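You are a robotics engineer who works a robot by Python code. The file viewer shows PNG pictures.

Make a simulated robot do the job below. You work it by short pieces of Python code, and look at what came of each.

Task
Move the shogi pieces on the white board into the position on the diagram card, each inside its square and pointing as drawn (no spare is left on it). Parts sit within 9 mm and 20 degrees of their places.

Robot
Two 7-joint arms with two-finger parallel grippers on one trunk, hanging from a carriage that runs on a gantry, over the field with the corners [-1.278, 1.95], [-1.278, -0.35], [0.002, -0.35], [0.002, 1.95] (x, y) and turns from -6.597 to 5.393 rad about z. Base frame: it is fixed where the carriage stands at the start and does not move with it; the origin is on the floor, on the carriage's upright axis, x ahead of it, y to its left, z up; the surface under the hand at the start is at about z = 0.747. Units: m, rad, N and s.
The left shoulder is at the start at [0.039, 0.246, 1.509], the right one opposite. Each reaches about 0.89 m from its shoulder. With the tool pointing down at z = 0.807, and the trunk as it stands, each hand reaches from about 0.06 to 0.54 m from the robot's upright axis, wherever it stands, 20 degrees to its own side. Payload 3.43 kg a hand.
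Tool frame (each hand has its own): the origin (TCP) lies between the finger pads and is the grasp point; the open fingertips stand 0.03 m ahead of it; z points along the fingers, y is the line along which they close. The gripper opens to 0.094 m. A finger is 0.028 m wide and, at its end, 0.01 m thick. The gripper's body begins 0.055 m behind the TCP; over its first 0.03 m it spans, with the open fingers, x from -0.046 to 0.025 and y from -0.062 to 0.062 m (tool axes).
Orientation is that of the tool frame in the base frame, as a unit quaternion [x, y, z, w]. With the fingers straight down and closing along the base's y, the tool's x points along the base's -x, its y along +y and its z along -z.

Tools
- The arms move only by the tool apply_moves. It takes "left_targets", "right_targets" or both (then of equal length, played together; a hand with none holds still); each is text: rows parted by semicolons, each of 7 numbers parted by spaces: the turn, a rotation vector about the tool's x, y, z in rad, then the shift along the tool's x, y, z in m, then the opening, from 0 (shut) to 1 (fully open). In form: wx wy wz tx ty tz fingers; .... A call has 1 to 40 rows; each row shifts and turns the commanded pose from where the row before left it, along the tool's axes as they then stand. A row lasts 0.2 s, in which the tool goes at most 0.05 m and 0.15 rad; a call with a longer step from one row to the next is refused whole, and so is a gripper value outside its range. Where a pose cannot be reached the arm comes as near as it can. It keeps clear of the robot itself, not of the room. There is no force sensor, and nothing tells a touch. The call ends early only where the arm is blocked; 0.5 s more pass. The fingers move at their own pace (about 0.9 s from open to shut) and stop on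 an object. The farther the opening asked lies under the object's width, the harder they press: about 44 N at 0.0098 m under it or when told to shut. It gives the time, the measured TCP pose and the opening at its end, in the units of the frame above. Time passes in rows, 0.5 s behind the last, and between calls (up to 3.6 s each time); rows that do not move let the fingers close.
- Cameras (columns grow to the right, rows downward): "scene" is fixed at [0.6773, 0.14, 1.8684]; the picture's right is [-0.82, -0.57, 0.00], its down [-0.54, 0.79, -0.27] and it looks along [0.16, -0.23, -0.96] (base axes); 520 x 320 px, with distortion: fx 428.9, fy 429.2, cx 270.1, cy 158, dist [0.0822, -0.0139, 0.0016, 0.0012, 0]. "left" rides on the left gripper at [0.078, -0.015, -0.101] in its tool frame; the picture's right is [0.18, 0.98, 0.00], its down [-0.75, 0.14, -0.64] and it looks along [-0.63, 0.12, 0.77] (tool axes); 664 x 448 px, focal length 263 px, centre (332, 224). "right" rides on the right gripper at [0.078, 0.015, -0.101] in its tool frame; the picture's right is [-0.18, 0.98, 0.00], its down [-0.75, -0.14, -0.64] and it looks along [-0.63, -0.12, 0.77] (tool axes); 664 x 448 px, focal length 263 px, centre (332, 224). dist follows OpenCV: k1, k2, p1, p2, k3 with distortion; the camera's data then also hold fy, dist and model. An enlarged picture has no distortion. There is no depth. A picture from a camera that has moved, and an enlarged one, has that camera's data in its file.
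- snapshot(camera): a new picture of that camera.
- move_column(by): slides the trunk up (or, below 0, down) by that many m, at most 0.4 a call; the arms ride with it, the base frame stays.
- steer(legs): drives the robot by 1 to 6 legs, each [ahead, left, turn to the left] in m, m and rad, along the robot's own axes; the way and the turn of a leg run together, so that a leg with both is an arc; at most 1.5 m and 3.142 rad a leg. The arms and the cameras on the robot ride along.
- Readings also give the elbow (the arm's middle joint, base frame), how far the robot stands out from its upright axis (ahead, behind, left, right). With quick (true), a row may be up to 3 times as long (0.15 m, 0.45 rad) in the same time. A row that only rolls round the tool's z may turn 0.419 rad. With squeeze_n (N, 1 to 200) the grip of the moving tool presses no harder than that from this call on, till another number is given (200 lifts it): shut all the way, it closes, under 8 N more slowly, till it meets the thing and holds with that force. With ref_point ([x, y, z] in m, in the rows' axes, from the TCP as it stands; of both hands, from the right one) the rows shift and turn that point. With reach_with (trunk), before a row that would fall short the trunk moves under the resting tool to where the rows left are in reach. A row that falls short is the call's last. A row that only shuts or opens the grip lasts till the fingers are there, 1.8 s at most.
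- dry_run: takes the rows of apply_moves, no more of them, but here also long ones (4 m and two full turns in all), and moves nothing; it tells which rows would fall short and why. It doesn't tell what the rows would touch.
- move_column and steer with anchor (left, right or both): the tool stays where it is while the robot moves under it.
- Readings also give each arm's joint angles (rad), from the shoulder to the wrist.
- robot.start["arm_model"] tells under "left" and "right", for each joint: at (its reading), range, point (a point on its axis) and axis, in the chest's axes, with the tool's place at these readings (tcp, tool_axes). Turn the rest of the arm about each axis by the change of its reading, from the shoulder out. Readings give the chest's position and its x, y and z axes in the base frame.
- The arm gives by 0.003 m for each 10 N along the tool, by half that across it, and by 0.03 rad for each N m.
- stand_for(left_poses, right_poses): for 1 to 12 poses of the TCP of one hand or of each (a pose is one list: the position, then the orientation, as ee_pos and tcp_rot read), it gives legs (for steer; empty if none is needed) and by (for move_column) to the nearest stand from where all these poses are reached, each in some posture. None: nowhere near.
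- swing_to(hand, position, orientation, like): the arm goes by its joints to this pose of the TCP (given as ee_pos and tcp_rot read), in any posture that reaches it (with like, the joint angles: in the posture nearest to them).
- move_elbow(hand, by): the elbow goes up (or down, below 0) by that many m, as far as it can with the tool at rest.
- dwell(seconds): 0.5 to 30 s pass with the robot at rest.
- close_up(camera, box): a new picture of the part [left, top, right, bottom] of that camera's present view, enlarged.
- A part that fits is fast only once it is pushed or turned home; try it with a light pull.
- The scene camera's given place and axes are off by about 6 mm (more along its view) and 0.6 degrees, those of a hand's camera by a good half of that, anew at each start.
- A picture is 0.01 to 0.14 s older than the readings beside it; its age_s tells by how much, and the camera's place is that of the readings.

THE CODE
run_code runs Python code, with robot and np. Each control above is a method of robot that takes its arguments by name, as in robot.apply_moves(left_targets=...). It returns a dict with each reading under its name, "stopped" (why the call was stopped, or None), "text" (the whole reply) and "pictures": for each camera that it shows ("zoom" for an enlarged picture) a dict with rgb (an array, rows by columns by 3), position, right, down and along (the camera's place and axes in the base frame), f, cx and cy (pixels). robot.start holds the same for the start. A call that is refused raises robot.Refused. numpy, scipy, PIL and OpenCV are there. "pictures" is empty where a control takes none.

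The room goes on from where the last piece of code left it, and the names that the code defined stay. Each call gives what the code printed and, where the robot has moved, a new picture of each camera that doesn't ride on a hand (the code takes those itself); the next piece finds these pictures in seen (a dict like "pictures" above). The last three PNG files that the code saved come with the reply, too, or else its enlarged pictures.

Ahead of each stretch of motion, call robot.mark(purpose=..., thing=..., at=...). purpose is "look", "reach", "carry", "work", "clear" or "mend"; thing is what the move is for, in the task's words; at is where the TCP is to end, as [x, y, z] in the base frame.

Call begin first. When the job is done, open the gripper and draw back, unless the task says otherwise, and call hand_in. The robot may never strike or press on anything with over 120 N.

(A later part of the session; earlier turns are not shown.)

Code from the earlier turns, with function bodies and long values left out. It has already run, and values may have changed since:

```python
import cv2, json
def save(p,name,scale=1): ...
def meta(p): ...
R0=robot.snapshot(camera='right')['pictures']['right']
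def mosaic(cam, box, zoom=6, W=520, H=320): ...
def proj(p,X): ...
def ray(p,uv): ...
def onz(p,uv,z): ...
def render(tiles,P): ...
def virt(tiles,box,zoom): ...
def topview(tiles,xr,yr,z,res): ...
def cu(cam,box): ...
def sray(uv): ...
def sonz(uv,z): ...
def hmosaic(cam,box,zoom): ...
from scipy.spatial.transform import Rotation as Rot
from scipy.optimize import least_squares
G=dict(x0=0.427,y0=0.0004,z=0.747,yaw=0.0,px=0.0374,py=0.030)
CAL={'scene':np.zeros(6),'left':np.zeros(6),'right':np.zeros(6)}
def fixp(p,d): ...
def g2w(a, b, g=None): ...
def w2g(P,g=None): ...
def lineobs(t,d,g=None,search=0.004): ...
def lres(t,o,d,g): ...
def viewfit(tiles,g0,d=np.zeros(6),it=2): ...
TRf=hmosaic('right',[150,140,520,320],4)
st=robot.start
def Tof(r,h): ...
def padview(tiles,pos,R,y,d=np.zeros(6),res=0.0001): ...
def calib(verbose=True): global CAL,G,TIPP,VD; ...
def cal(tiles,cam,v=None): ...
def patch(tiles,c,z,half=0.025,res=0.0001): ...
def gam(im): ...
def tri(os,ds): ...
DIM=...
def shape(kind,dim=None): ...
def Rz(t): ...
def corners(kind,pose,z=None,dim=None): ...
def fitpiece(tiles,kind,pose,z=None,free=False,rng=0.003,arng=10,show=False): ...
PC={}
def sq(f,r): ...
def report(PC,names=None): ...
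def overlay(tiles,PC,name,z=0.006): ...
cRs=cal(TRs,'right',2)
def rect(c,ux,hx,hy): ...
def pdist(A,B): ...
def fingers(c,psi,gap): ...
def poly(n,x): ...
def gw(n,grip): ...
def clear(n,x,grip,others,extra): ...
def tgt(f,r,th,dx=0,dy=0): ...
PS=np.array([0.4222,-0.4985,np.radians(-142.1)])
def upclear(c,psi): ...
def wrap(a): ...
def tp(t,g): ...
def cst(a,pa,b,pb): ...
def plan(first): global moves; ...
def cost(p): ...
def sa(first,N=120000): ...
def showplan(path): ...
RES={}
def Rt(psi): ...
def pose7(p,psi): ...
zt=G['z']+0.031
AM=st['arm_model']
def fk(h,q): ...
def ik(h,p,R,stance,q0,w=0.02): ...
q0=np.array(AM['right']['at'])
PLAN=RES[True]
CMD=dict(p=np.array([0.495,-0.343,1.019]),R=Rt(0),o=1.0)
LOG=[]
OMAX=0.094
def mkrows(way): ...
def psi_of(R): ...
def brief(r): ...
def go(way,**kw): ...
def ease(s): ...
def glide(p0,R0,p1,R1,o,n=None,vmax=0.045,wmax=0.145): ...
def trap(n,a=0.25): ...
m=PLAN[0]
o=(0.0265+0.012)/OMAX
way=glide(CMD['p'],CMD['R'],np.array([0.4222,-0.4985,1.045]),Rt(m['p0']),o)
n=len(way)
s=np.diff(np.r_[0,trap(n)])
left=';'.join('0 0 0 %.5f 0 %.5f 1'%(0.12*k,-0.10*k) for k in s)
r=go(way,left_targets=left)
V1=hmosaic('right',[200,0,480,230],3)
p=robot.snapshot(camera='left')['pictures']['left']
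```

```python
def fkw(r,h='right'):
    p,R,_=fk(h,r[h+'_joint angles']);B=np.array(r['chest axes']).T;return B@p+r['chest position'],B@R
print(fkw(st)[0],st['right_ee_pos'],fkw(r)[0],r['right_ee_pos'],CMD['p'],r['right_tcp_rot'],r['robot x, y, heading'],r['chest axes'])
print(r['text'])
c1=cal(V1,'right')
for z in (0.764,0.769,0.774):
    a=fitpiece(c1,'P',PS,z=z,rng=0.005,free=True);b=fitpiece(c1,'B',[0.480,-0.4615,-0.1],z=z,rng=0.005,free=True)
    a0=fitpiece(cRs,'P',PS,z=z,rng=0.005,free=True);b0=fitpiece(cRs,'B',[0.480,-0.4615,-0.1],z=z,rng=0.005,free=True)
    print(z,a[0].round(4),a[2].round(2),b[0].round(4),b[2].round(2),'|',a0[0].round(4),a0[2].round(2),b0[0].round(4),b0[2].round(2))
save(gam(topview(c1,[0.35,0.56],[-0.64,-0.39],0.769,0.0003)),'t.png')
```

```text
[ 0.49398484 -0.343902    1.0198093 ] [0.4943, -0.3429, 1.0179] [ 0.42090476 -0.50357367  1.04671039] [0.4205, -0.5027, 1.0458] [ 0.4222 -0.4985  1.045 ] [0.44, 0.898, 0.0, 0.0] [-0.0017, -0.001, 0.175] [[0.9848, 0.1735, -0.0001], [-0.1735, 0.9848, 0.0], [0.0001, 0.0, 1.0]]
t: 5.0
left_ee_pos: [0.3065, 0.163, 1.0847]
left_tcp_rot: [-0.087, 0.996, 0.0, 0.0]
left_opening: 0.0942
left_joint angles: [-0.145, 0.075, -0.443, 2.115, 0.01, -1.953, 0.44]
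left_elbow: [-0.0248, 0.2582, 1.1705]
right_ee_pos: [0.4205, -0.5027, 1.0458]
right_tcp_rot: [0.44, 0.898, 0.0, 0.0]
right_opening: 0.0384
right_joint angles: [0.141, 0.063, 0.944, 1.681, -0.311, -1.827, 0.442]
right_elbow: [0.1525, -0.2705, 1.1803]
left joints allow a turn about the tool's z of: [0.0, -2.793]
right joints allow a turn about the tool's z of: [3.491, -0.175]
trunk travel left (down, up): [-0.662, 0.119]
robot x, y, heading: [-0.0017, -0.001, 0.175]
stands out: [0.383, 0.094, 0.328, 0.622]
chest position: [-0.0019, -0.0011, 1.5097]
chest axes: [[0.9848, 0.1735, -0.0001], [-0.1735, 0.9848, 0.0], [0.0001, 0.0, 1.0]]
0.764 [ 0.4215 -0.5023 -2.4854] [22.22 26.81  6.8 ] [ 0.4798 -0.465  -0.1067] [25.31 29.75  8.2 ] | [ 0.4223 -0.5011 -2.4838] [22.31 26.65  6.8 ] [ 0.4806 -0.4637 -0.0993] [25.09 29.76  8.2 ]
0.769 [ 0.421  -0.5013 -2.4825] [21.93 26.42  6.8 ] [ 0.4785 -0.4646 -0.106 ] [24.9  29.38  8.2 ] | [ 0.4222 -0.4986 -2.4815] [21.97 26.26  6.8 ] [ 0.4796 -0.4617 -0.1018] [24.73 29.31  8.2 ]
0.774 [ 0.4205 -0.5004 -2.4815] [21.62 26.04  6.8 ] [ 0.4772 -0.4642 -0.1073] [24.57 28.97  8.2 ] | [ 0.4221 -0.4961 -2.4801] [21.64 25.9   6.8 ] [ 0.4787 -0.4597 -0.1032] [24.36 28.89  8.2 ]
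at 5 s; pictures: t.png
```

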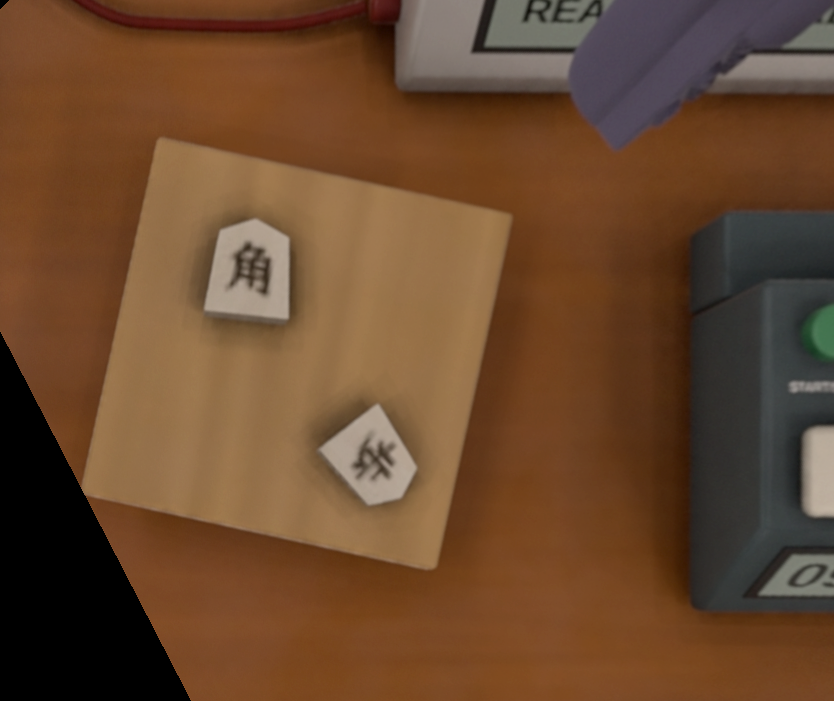

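```python
r=robot.move_column(by=-0.18);CMD['p']=CMD['p']+[0,0,-0.18];brief(r);print(r['text'])
V2=hmosaic('right',[200,30,480,300],3);print(meta(V2[0]))
p=robot.snapshot(camera='right');print([k for k in p]);save(p['pictures']['right'],'r.png',1.5)
c2=cal(V2,'right')
for z in (0.764,0.769,0.774):
    a=fitpiece(c2,'P',PS,z=z,rng=0.006,free=True);b=fitpiece(c2,'B',[0.480,-0.4615,-0.1],z=z,rng=0.006,free=True)
    print(z,a[0].round(4),a[2].round(2),b[0].round(4),b[2].round(2))
```

```text
t 7.7 stopped None meas-cmd mm [-0.3 -3.8  1.5] rot mrad [ 1.8 -0.9  2.6] open 0.0384 q [0.145, 0.058, 0.955, 1.682, -0.34, -1.831, 0.459] elbow [0.1517, -0.2664, 0.9971] chest [-0.0021, 0.0003, 1.3293]
t: 7.7
left_ee_pos: [0.3059, 0.1631, 0.9062]
left_tcp_rot: [-0.087, 0.996, 0.0, 0.0]
left_opening: 0.0942
left_joint angles: [-0.147, 0.072, -0.44, 2.117, 0.003, -1.955, 0.442]
left_elbow: [-0.0293, 0.2581, 0.99]
right_ee_pos: [0.4219, -0.5023, 0.8665]
right_tcp_rot: [0.438, 0.899, 0.001, 0.0]
right_opening: 0.0384
right_joint angles: [0.145, 0.058, 0.955, 1.682, -0.34, -1.831, 0.459]
right_elbow: [0.1517, -0.2664, 0.9971]
trunk travel left (down, up): [-0.482, 0.299]
robot x, y, heading: [-0.0017, -0.001, 0.175]
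stands out: [0.383, 0.094, 0.327, 0.621]
chest position: [-0.0021, 0.0003, 1.3293]
chest axes: [[0.9848, 0.1735, 0.0], [-0.1735, 0.9848, 0.0], [0.0, 0.0, 1.0]]
{'position': [0.3835, -0.431, 0.9673], 'right': [0.8883, 0.4592, -0.0011], 'down': [0.3531, -0.6816, 0.6409], 'along': [0.2935, -0.5697, -0.7676], 'f': 789.6, 'cx': 396.1, 'cy': 582.1, 'age_s': 0.046}
['stopped', 'text', 'taken', 'pictures']
0.764 [ 0.4204 -0.501  -2.4837] [22.37 26.9   6.8 ] [ 0.479  -0.4634 -0.1034] [25.28 29.76  8.2 ]
0.769 [ 0.4194 -0.4992 -2.4808] [21.77 26.2   6.8 ] [ 0.4765 -0.4626 -0.1069] [24.62 29.02  8.2 ]
0.774 [ 0.4184 -0.4974 -2.4791] [21.2  25.47  6.8 ] [ 0.4733 -0.4617 -0.1066] [24.09 29.64  8.2 ]
at 8 s; pictures: scene, r.png
```

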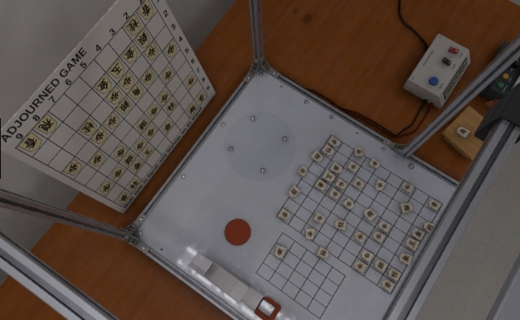

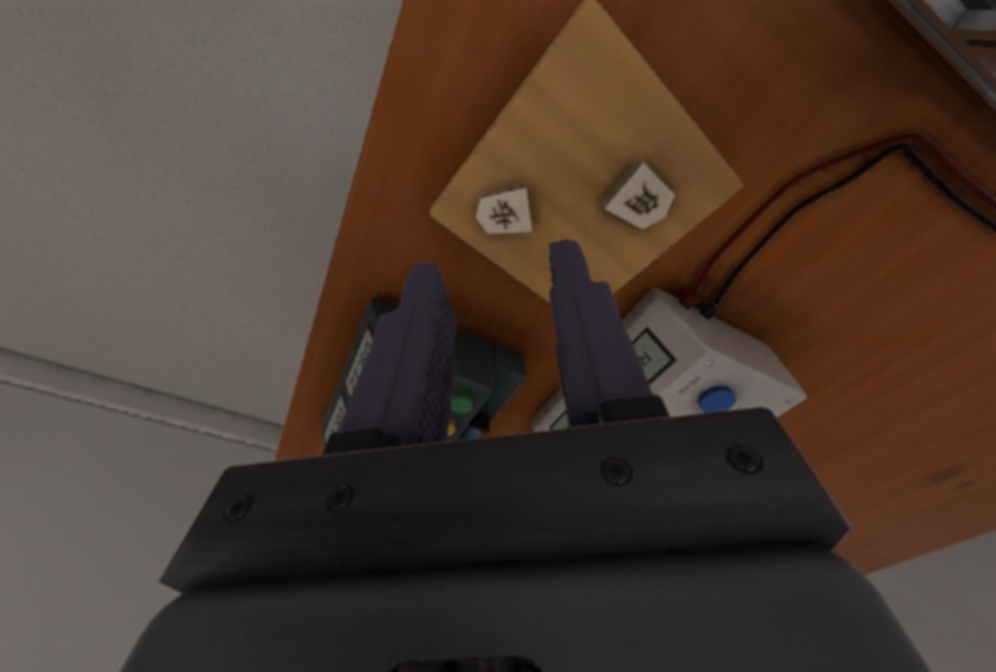

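```python
Rn=Rot.from_matrix(np.array([Rt(0).T@np.stack([R0['right'],R0['down'],R0['along']],1),Rt(np.radians(-52.1)).T@np.stack([V1[0]['right'],V1[0]['down'],V1[0]['along']],1),Rt(np.radians(-52.1)).T@np.stack([V2[0]['right'],V2[0]['down'],V2[0]['along']],1)])).mean().as_matrix()
print(Rn.T.round(4))
pn=np.array([0.078,0.015,-0.101])
def attool(t,p,R,d=None):
    q=dict(t);q['position']=p+R@pn;q['right'],q['down'],q['along']=(R@Rn).T
    return fixp(q,CAL['right'] if d is None else d)
def tipview(t,gap,d=None):
    q=attool(t,np.zeros(3),np.eye(3),d);im=(255*(t['rgb']/255.)**0.6).astype(np.uint8).copy()
    for s in(1,-1):
        y=s*gap/2;y2=s*(gap/2+0.01)
        for L in ([[-0.0134,y,0.015],[-0.0134,y,0.03],[0.0134,y,0.03],[0.0134,y,0.015]],[[0.0134,y,0.03],[0.0134,y2,0.03],[0.0134,y2,0.015]]):
            cv2.polylines(im,[np.int32(proj(q,np.array(L))*16)],False,(255,255,0),1,cv2.LINE_AA,4)
    return im
ta=cu('right',[235,165,345,239]);tb=cu('right',[325,150,435,224]);F2=[ta,tb]
save(np.hstack([tipview(ta,0.0384),tipview(tb,0.0384)]),'tips.png',1.4)
save(np.hstack([gam(ta['rgb']),gam(tb['rgb'])]),'tips0.png',1.4)
```

```text
[[-0.184   0.9829  0.0001]
 [-0.7541 -0.1411 -0.6414]
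 [-0.6305 -0.1181  0.7672]]
at 8 s; pictures: tips.png, tips0.png
```

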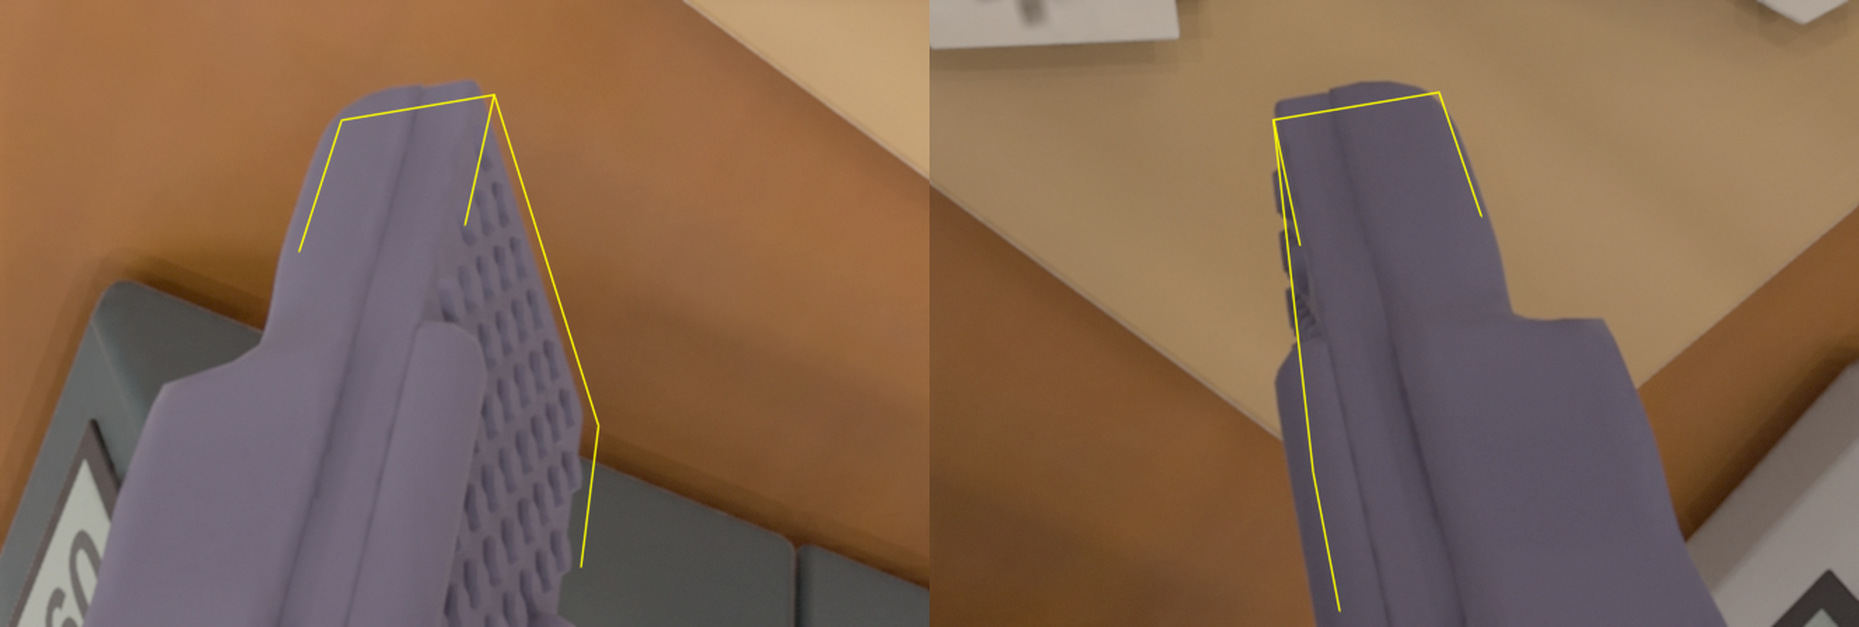

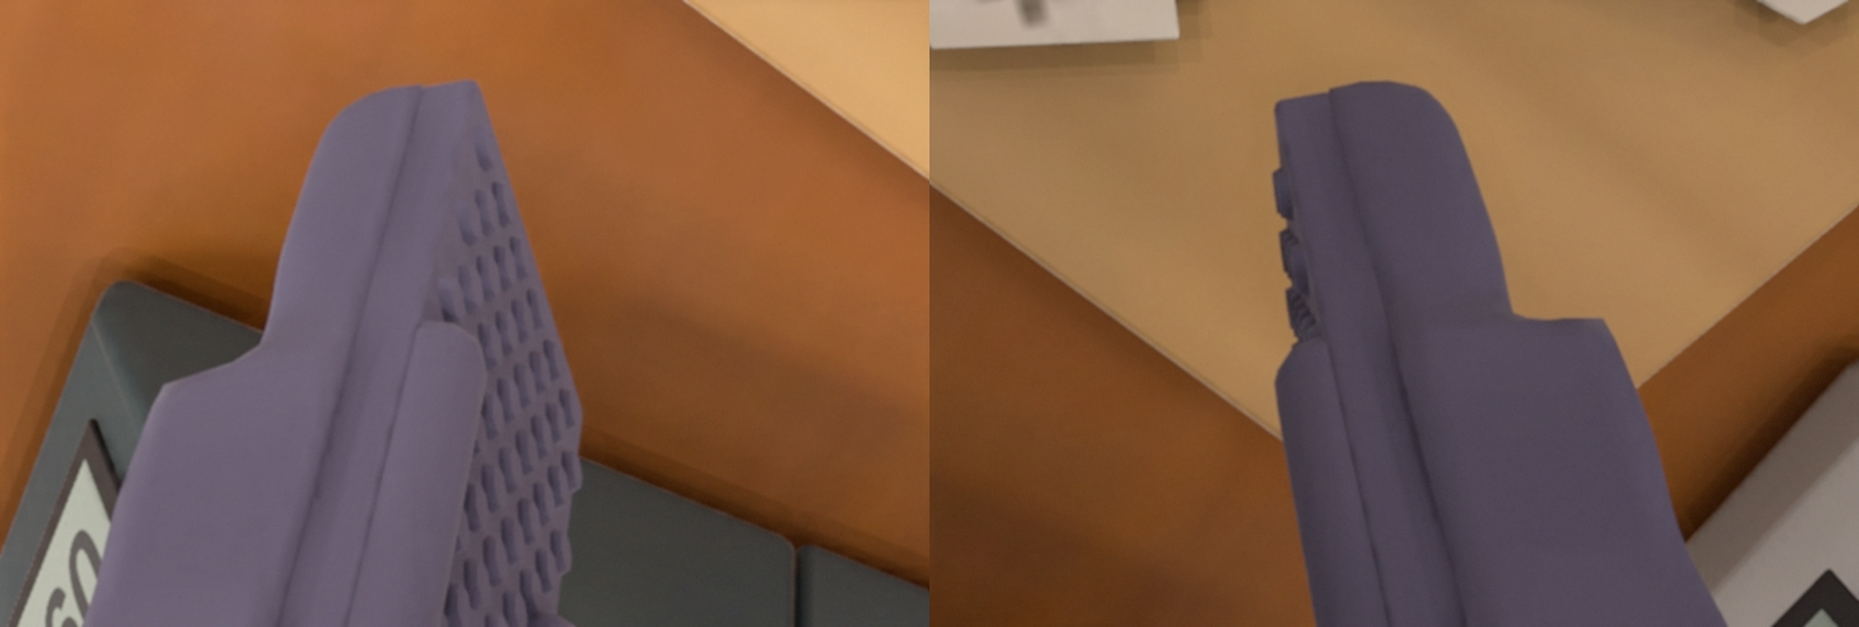

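```python
def crop(tiles,like,box,zoom):
    l,t,r_,b=box;p=dict(tiles[0]);p['f']=263.2*zoom;p['cx']=(332-l)*zoom;p['cy']=(224-t)*zoom
    q=fixp(p,np.zeros(6));u,v=np.meshgrid(np.arange(int((r_-l)*zoom)),np.arange(int((b-t)*zoom)))
    p['rgb']=render([fixp(x,np.zeros(6)) for x in tiles],q['position']+ray(q,np.stack([u,v],-1)));return p
A=crop(TRf,None,[205,175,275,240],10);B=crop(TRf,None,[400,143,470,208],10)
save(np.hstack([gam(A['rgb']),gam(B['rgb'])]),'t.png')
```

```text
at 8 s; pictures: t.png
```

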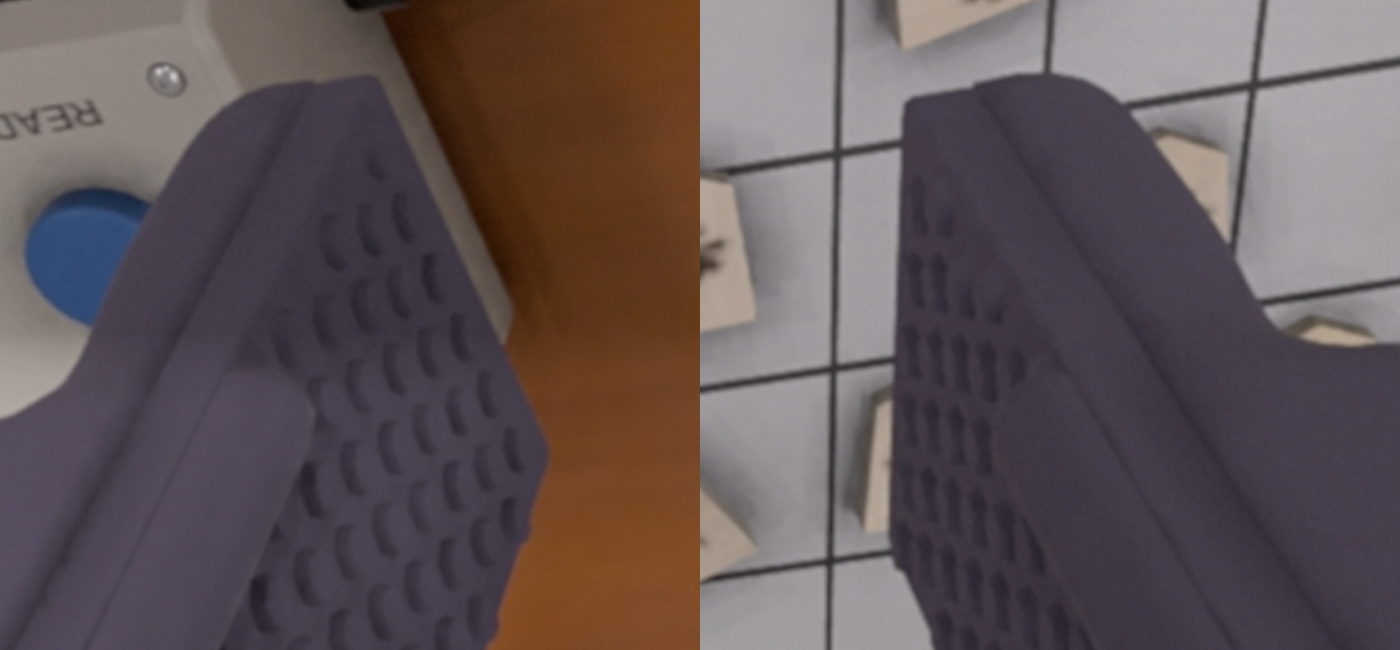

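```python
FT=[(A,0.0940,1,-1,(377,73)),(A,0.0940,-1,-1,(551,452)),(B,0.0940,1,1,(204,100)),(B,0.0940,-1,1,(191,555)),
    (ta,0.0385,1,-1,(477/1.4,79/1.4)),(ta,0.0385,-1,-1,(584/1.4,413/1.4)),(tb,0.0385,1,1,(345/1.4,101/1.4))]
def ftres(d,w,e): return np.concatenate([(proj(attool(t,np.zeros(3),np.eye(3),d),np.array([sx*w,sy*(g/2+e),0.03]))-uv)/t['f']*0.14 for t,g,sx,sy,uv in FT])
d0=CAL['right'].copy()
s=least_squares(lambda x:np.r_[ftres(x[:6],x[6],x[7])/0.00015,(x[3:6]-d0[3:])/0.002],np.r_[d0,0.0135,0],x_scale=1e-3)
print((s.x*1000).round(2),(s.fun).round(1),(np.sqrt(np.diag(np.linalg.inv(s.jac.T@s.jac)))*1000).round(2))
HE=s.x[:6].copy();print('cam in tool',attool(ta,np.zeros(3),np.eye(3),HE)['position'])
pm=np.array([0.4215,-0.5025,0.8665]);Rm=Rt(np.radians(-52.1))
c2=[attool(t,pm,Rm,HE) for t in V2]
for z in (0.764,0.767,0.770):
    a=fitpiece(c2,'P',PS,z=z,rng=0.006,free=True);b=fitpiece(c2,'B',[0.480,-0.4615,-0.1],z=z,rng=0.006,free=True)
    print(z,a[0].round(4),a[2].round(2),b[0].round(4),b[2].round(2))
print(DIM)
```

```text
[-0.93 -3.99  3.85  0.71  1.74 -5.46 13.81  0.72] [-0.2 -0.5  0.6  1.3  0.4  0.3 -0.6 -2.9  0.  -0.3 -0.1  1.6 -0.1  0.6 -0.2  0.  -2. ] [0.3  0.31 0.65 1.97 1.87 1.23 0.09 0.17]
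cam in tool [ 0.07875412  0.01419444 -0.09548197]
0.764 [ 0.4231 -0.5023 -2.4802] [22.64 27.21  6.8 ] [ 0.4823 -0.464  -0.1007] [25.59 30.05  8.2 ]
0.767 [ 0.4225 -0.5012 -2.4782] [22.29 26.8   6.8 ] [ 0.4807 -0.4635 -0.1015] [25.15 29.62  8.2 ]
0.77 [ 0.4219 -0.5001 -2.4779] [21.93 26.34  6.8 ] [ 0.4792 -0.463  -0.102 ] [24.76 29.19  8.2 ]
{'P': [21.99, 26.48, 6.8], 'L': [21.98, 27.78, 7.0], 'N': [23.21, 27.87, 7.2], 'S': [23.99, 28.48, 7.5], 'G': [24.21, 28.72, 7.7], 'B': [24.78, 29.5, 8.2], 'R': [24.82, 29.4, 8.2], 'K': [25.35, 30.11, 8.5]}
at 8 s; pictures: none, as the robot has not moved
```

```python
p1=CMD['p']+[0.0004,0.0010,-0.0655]
r=go(glide(CMD['p'],CMD['R'],p1,CMD['R'],CMD['o'],n=5))
V3=[cu('right',[255,140,425,255]),cu('right',[350,130,560,272])]
pm,_=Tof(r,'right');print(pm)
c3=[attool(t,pm,Rm,HE) for t in V3]
for z in (0.766,0.769,0.772):
    a=fitpiece(c3,'P',PS,z=z,rng=0.006,free=True)
    print(z,a[0].round(4),round(a[1],2),a[2].round(2),'rel',((a[0][:2]-pm[:2])*1000).round(1),'tip h',round((pm[2]-0.03-z)*1000,1))
save(np.hstack([gam(v['rgb']) for v in V3]),'r.png',1.3)
```

```text
t 9.1 stopped None meas-cmd mm [-1.1 -2.   0.7] rot mrad [ 1.8 -0.9  2.6] open 0.0384 q [0.093, 0.08, 0.908, 1.518, -0.318, -1.644, 0.49] elbow [0.1384, -0.2786, 0.9967] chest [-0.0022, 0.0003, 1.3292]
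[ 0.4215 -0.4995  0.8002]
0.766 [ 0.4222 -0.4992 -2.4725] 1.88 [22.02 26.7   6.8 ] rel [0.7 0.3] tip h 4.2
0.769 [ 0.422  -0.4987 -2.4872] 2.47 [22.44 26.39  6.8 ] rel [0.5 0.8] tip h 1.2
0.772 [ 0.4208 -0.4967 -2.4831] 2.43 [22.87 25.64  6.8 ] rel [-0.7  2.8] tip h -1.8
at 9 s; pictures: scene, r.png
```

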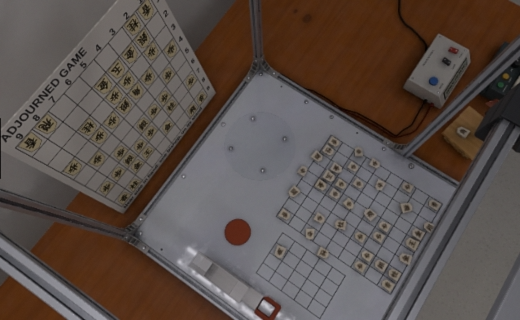

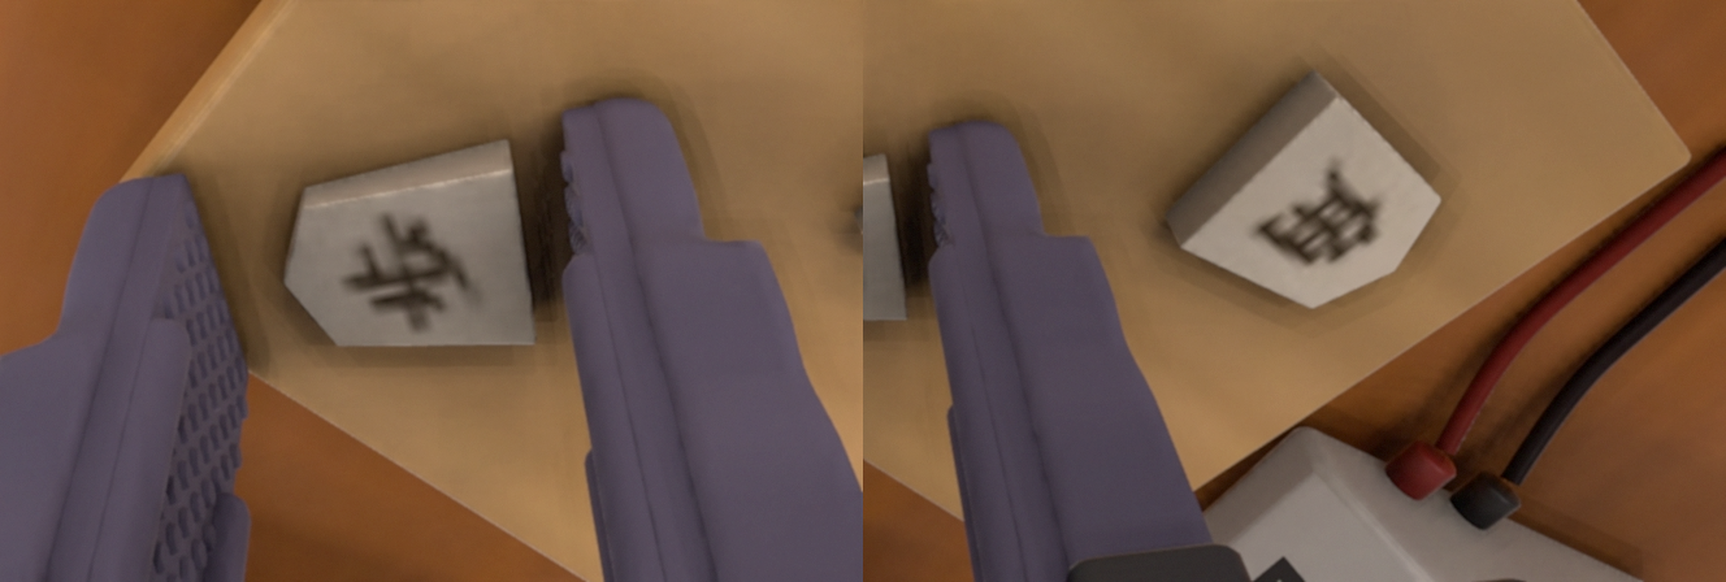

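```python
uv=np.array([[534,344],[513,172],[303,210],[285,284],[338,346],[508,140],[307,187]])/1.3
def f(x,flip):
    C=corners('P',x[:3],x[3]);C=C[[0,1,2,3,4]] if not flip else C[[1,0,4,3,2]]
    Bt=C[[1,2]].copy();Bt[:,2]=x[3]
    return (proj(c3[0],np.vstack([C,Bt]))-uv).ravel()
for flip in (0,1):
    s=least_squares(f,np.r_[PS,0.769],args=(flip,),x_scale=1e-3);print(s.x.round(4),s.fun.round(1),'tip h',(pm[2]-0.03-s.x[3])*1000)
```

```text
[ 0.4224 -0.4993 -2.4845  0.7684] [ 0.8  0.2 -0.7  0.3  0.9 -1.2 -0.7 -0.2  0.5  0.1 -0.2  0.4 -0.6  0.4] tip h 1.784263890095783
[ 0.4717 -0.594  -2.3801  0.5891] [ -76.8 -116.7  -44.3   69.4   54.3   46.8   48.7  -29.3   12.  -101.6  -41.2   83.4   51.4   57.7] tip h 181.1375065201719
at 9 s; pictures: none, as the robot has not moved
```

```python
m=PLAN[0];y=m['y']
robot.mark(purpose='carry',thing='pawn from the stand to square 85',at=[float(y[0]),float(y[1]),0.778])
og=(0.0265-0.0035)/OMAX;p0=CMD['p']+[0,0,-0.0007];R0_=CMD['R']
way=[(p0,R0_,CMD['o']),(p0,R0_,og),(p0,R0_,og),(p0+[0,0,0.008],R0_,og),(p0+[0,0,0.02],R0_,og)]
a=p0+[0,0,0.025];b=np.array([0.42,-0.25,0.83]);c=np.array([y[0],y[1]+0.002,0.798])
for s in trap(17):
    way.append(((1-s)**2*a+2*s*(1-s)*b+s*s*c,Rt(m['p0']+(m['p1']-m['p0'])*s),og))
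print(robot.dry_run(right_targets=mkrows(way))['text'])
r=go(way)
def look(n=1):
    T=[cu('right',[0,0,332,224]),cu('right',[332,0,664,224]),cu('right',[166,60,498,284])]
    return T
V=look();save(robot.snapshot(camera='right')['pictures']['right'],'r.png',1.5);Hd=cu('right',[255,140,425,255]);save(gam(Hd['rgb']),'h.png')
```

```text
every row is in reach
t 14.4 stopped None meas-cmd mm [-1.1 -3.1  1.4] rot mrad [ 1.4  1.4 -2.8] open 0.0261 q [0.49, -0.113, -0.164, 0.995, 0.244, -1.496, 1.7] elbow [0.2574, -0.1595, 1.0439] chest [-0.002, 0.0003, 1.3292]
at 14 s; pictures: scene, r.png, h.png
```

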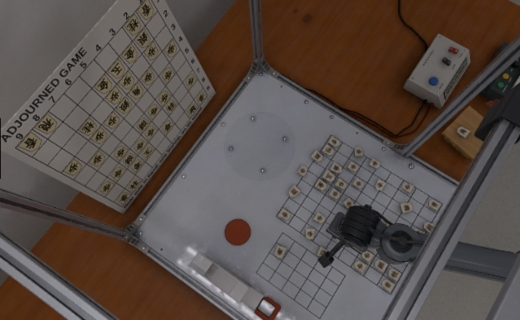

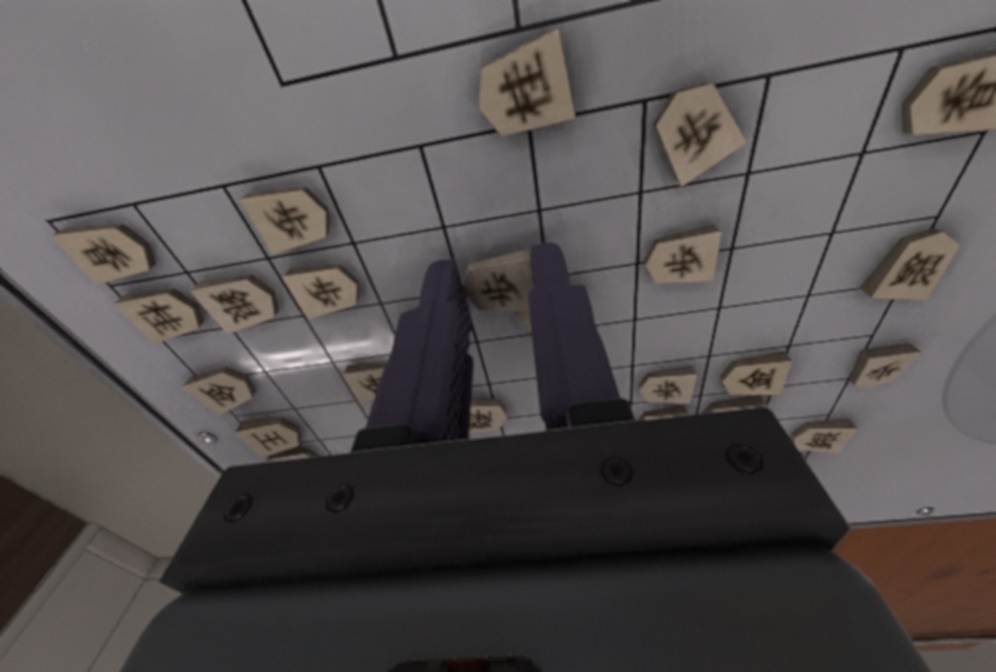

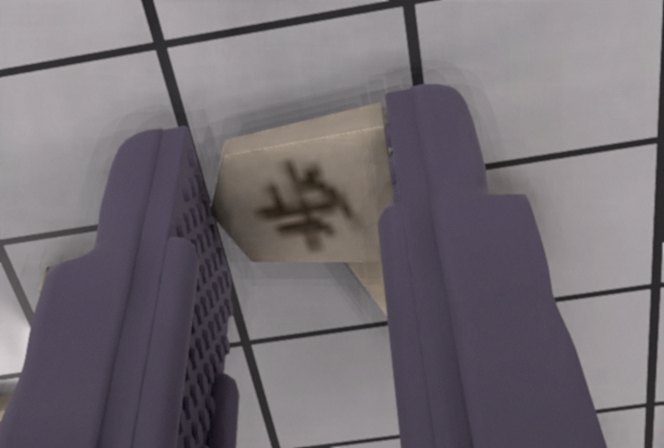

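```python
Z6=np.zeros(6)
def rawat(t,p,R):
    q=attool(t,p,R,HE);q['cx']=t['cx'];q['cy']=t['cy'];return q
def gres(t,o,p,R,g):
    a,b=w2g(onz(attool(t,p,R,HE),o[:,2:4],g['z']),g)
    return np.where(o[:,0]==0,(a-o[:,1])*g['px'],(b-o[:,1])*g['py'])
VIEWS=[]
def locate(V,r,p=None,R=None,keep=True):
    pm,Rm=Tof(r,'right');p=pm.copy() if p is None else p;R=CMD['R'] if R is None else R
    for it in range(2):
        obs=[(t,lineobs(rawat(t,p,R),Z6,G,0.006 if it==0 else 0.003)) for t in V];obs=[o for o in obs if len(o[1])]
        def f(x): return np.concatenate([gres(t,o,p+x[:3],Rot.from_rotvec(x[3:]).as_matrix()@R,G) for t,o in obs]+[x[3:]*0.005])*1000
        s=least_squares(f,Z6,loss='soft_l1',f_scale=0.05,x_scale=1e-3);p=p+s.x[:3];R=Rot.from_rotvec(s.x[3:]).as_matrix()@R
    res=s.fun[:-3]
    print('vis',p.round(4),'n',len(res),'med %.3f'%np.median(np.abs(res)),'vis-meas',((p-pm)*1000).round(1),'vis-cmd',((p-CMD['p'])*1000).round(1),'rot-cmd mrad',(Rot.from_matrix(R@CMD['R'].T).as_rotvec()*1000).round(1))
    if keep: VIEWS.append(dict(obs=[({k:v for k,v in t.items() if k!='rgb'},o) for t,o in obs],p=p,R=R,pm=pm,Rm=Rm,cam=V[0],cmd=dict(CMD),r=r))
    return p,R
pv,Rv=locate(V,r)
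def drawpiece(im,q,kind,C,zb,col=(255,0,0)):
    Bt=C.copy();Bt[:,2]=zb
    cv2.polylines(im,[np.int32(proj(q,C)*16)],True,col,1,cv2.LINE_AA,4)
    cv2.polylines(im,[np.int32(proj(q,Bt)*16)],True,(0,255,0),1,cv2.LINE_AA,4)
q=attool(Hd,pv,Rv,HE);im=gam(Hd['rgb']).copy();zb=pv[2]-0.03-0.0011
drawpiece(im,q,'P',corners('P',[pv[0],pv[1]-0.0005,np.pi],zb),zb);save(im,'h.png',1.5)
cV=[attool(t,pv,Rv,HE) for t in V]
for n in ('Na','Pb','Pc','P97'):
    print(n,((fitpiece(cV,n[0],PC[n],rng=0.001,arng=0)[0]-PC[n])*1000).round(1))
z=cu('scene',[300,190,460,290]);save(gam(z['rgb']),'s.png',2)
```

```text
vis [ 0.5948 -0.0478  0.797 ] n 119 med 0.006 vis-meas [ 1.  -1.5 -2.4] vis-cmd [-0.1 -4.6 -1. ] rot-cmd mrad [ 1.6 -1.6 -3.9]
Na [0.1 0.  0.1]
Pb [-0.   0.   0.8]
Pc [-0.1 -0.   0.4]
P97 [ 0.  -0.  -2.3]
at 14 s; pictures: h.png, s.png
```

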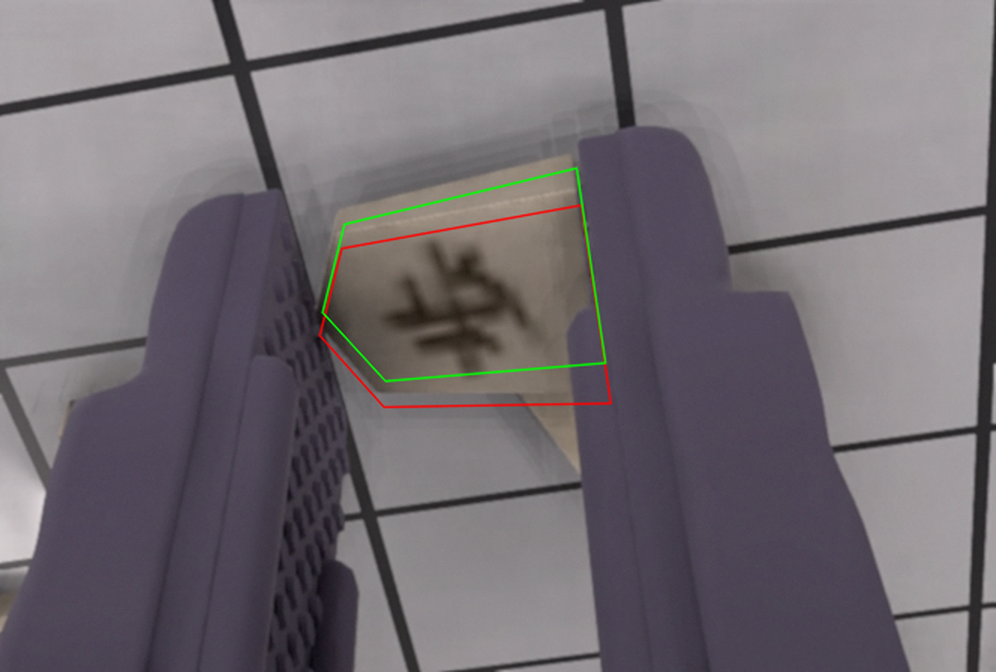

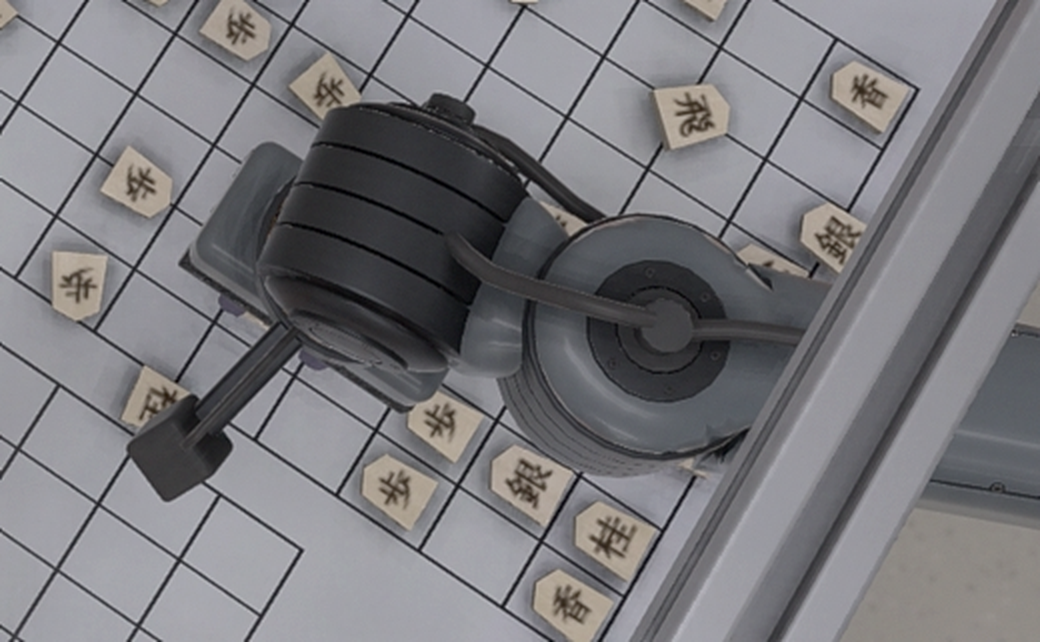

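```python
CMD['p']=pv.copy()
ZT=G['z']+0.03
def down(xy,h,o=None,R=None):
    o=CMD['o'] if o is None else o;R=CMD['R'] if R is None else R;h0=CMD['p'][2]-ZT
    return [(np.r_[xy,ZT+h+(h0-h)*k],R,o) for k in (0.75,0.35,0.08,0.0)]
y=PLAN[0]['y']
r=go(down(y[:2]-[0,0.0006],0.0011))
V=look();pv,Rv=locate(V,r);print('tip h',(pv[2]-ZT)*1000)
Hd=cu('right',[255,140,425,255]);q=attool(Hd,pv,Rv,HE);im=gam(Hd['rgb']).copy()
drawpiece(im,q,'P',corners('P',y),G['z']);save(im,'h.png',1.5)
```

```text
t 15.6 stopped None meas-cmd mm [-1.8  2.   2.9] rot mrad [ 1.4  1.4 -2.8] open 0.0261 q [0.508, -0.126, -0.15, 0.915, 0.239, -1.431, 1.702] elbow [0.2616, -0.1599, 1.0503] chest [-0.0021, 0.0003, 1.3292]
vis [ 0.5946 -0.0445  0.7787] n 76 med 0.005 vis-meas [ 1.5 -0.7 -2.3] vis-cmd [-0.4  1.3  0.6] rot-cmd mrad [ 1.4 -1.4 -3.1]
tip h 1.6784657247329582
at 16 s; pictures: scene, h.png
```

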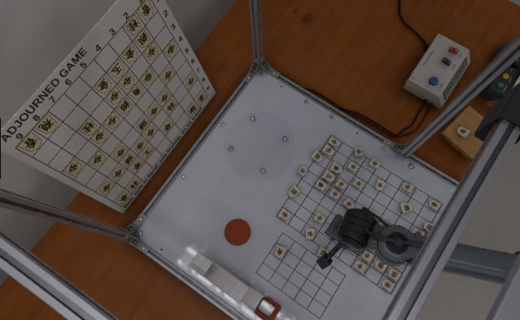

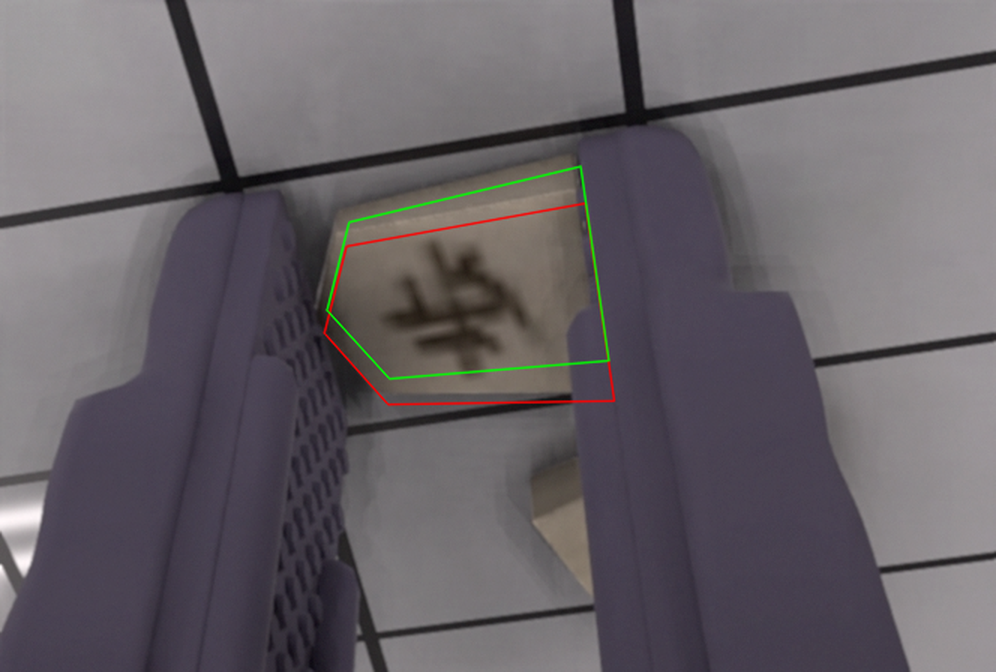

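```python
robot.mark(purpose='clear',thing='pawn on square 85',at=[0.595,-0.045,0.80])
oo=(0.0265+0.005)/OMAX;p0=CMD['p'];R_=CMD['R']
r=go([(p0,R_,oo),(p0+[0,0,0.006],R_,oo),(p0+[0,0,0.017],R_,oo),(p0+[0,0,0.024],R_,oo)])
PC['Ps']=PLAN[0]['y'].copy()
V=look();pv,Rv=locate(V,r)
robot.mark(purpose='reach',thing='pawn lying by square 25',at=[0.583,-0.221,0.778])
r=robot.steer(legs=[[0,0,0.70]],anchor='right');print(r['text']);brief(r)
V=look();pv,Rv=locate(V,r)
save(robot.snapshot(camera='right')['pictures']['right'],'r.png',1.5)
save(robot.snapshot(camera='left')['pictures']['left'],'l.png')
```

```text
t 16.9 stopped None meas-cmd mm [-3.9  1.1  2.3] rot mrad [ 1.4  1.4 -1.4] open 0.032 q [0.485, -0.113, -0.173, 1.018, 0.26, -1.511, 1.691] elbow [0.2516, -0.1608, 1.046] chest [-0.0021, 0.0003, 1.3292]
vis [ 0.5933 -0.0457  0.8022] n 119 med 0.007 vis-meas [ 2.3 -1.  -2.2] vis-cmd [-1.6  0.1  0.1] rot-cmd mrad [ 2.  -2.1 -2.8]
t: 23.2
left_ee_pos: [0.1229, 0.3264, 0.9055]
left_tcp_rot: [-0.434, 0.901, 0.0, 0.0]
left_opening: 0.0942
left_joint angles: [-0.147, 0.072, -0.44, 2.115, 0.003, -1.951, 0.442]
left_elbow: [-0.1904, 0.1737, 0.9911]
right_ee_pos: [0.5939, -0.0331, 0.8053]
right_tcp_rot: [0.7, 0.714, 0.001, -0.001]
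right_opening: 0.032
right_joint angles: [-0.024, 0.014, 0.586, 1.682, 0.291, -1.672, 1.573]
right_elbow: [0.2426, -0.1195, 0.9935]
trunk travel left (down, up): [-0.483, 0.298]
robot x, y, heading: [-0.0011, 0.001, 0.899]
stands out: [0.44, 0.094, 0.327, 0.54]
chest position: [-0.002, 0.0002, 1.3295]
chest axes: [[0.6245, 0.781, 0.0], [-0.781, 0.6245, -0.0001], [-0.0001, 0.0001, 1.0]]
t 23.2 stopped None meas-cmd mm [-1.  12.7  3.2] rot mrad [ 2.8  0.  19.8] open 0.032 q [-0.024, 0.014, 0.586, 1.682, 0.291, -1.672, 1.573] elbow [0.2426, -0.1195, 0.9935] chest [-0.002, 0.0002, 1.3295]
vis [ 0.5947 -0.0333  0.8029] n 107 med 0.008 vis-meas [ 0.8 -0.2 -2.4] vis-cmd [-0.2 12.5  0.8] rot-cmd mrad [ 3.1 -4.4 17.6]
at 23 s; pictures: scene, r.png, l.png
```

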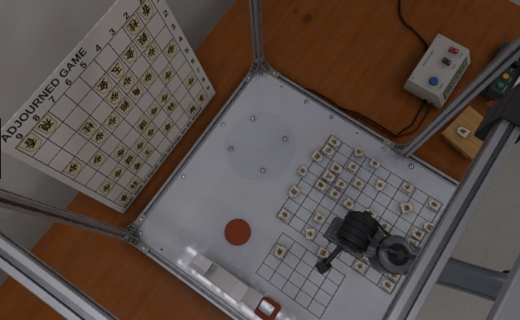

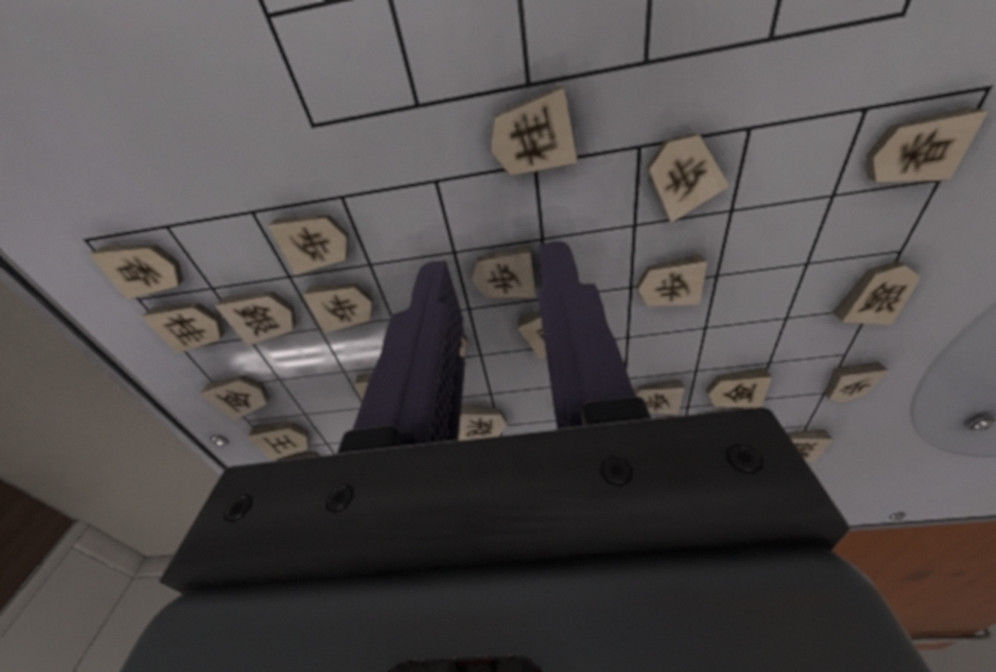

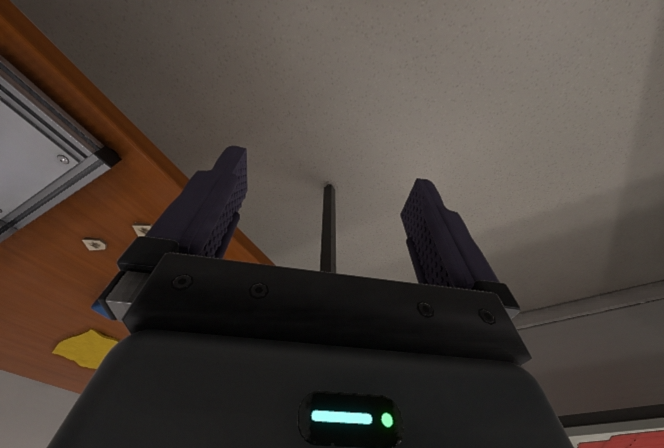

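```python
CMD['p']=pv.copy();CMD['R']=Rt(psi_of(Rv));CMD['psi']=psi_of(Rv)
WMAX=0.25
def travel(xy,psi,o=None,h_end=0.016,h_mid=0.025,R_end=None):
    p0=CMD['p'].copy();R_=CMD['R'];psi0=CMD['psi'];o0=CMD['o'];o=o0 if o is None else o
    if abs(o-o0)*OMAX<0.0032:o=o0
    way=[];h0=p0[2]-ZT
    if h0<0.010:
        way=[(np.r_[p0[:2],ZT+h],R_,o0) for h in (0.006,0.016)];h0=0.016
    d=np.linalg.norm(np.array(xy)-p0[:2]);n=max(3,int(np.ceil(1.34*max(d/0.04,abs(psi-psi0)/WMAX))))
    if d<0.05: h_mid=max(h_end,0.018)
    for i,s in enumerate(trap(n)):
        t=(i+1)/n;h=h0+(h_end-h0)*t;h+=(h_mid-h)*min(1,np.sin(np.pi*t)*1.4)
        way.append((np.r_[p0[:2]+(np.array(xy)-p0[:2])*s,ZT+h],Rt(psi0+(psi-psi0)*s),o))
    return way
def go(way,**kw):
    r=robot.apply_moves(right_targets=mkrows(way),**kw)
    ps=psi_of(way[-1][1]);ps=CMD['psi']
    for w in way: ps=ps+wrap(psi_of(w[1])-ps)
    CMD.update(p=np.array(way[-1][0]),R=way[-1][1],o=way[-1][2],psi=ps);LOG.append((dict(CMD),r));brief(r)
    extra=[l for l in r['text'].split('\n') if not l.startswith(('t:','left','right_','trunk','robot x','stands','chest'))]
    if extra: print('NOTE',extra)
    return r
m=PLAN[1];print(m['n'],m['t'],m['g'])
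cV=[attool(t,pv,Rv,HE) for t in V];print('Ps',((fitpiece(cV,'P',PC['Ps'],rng=0.002,arng=0)[0]-PC['Ps'])*1000).round(1))
way=travel(m['x'][:2],m['p0'],(gw(m['n'],m['g'])+0.010)/OMAX)
print(len(way),robot.dry_run(right_targets=mkrows(way))['text'])
try: r=go(way)
except robot.Refused as e:
    print('refused',e);WMAX=0.145;way=travel(m['x'][:2],m['p0'],(gw(m['n'],m['g'])+0.010)/OMAX);r=go(way)
V=look();pv,Rv=locate(V,r);save(robot.snapshot(camera='right')['pictures']['right'],'r.png',1.5)
```

```text
Pf 25 l
Ps [-0.3  2.4 -4.2]
9 every row is in reach
refused row 2 steps farther than a row can; nothing moved
t 26.8 stopped None meas-cmd mm [-0.4  2.2  0.8] rot mrad [ 2.2 -3.9 -1.9] open 0.0366 q [0.031, -0.037, 1.299, 1.663, -0.513, -1.644, 0.005] elbow [0.2418, -0.1178, 0.9905] chest [-0.0022, 0.0003, 1.3295]
NOTE ["right joints allow a turn about the tool's z of: [4.363, -3.665]"]
vis [ 0.5832 -0.2201  0.7917] n 68 med 0.005 vis-meas [ 0.6 -1.2 -2.1] vis-cmd [ 0.3  1.1 -1.3] rot-cmd mrad [ 7.6 -5.  -2.6]
at 27 s; pictures: scene, r.png
```

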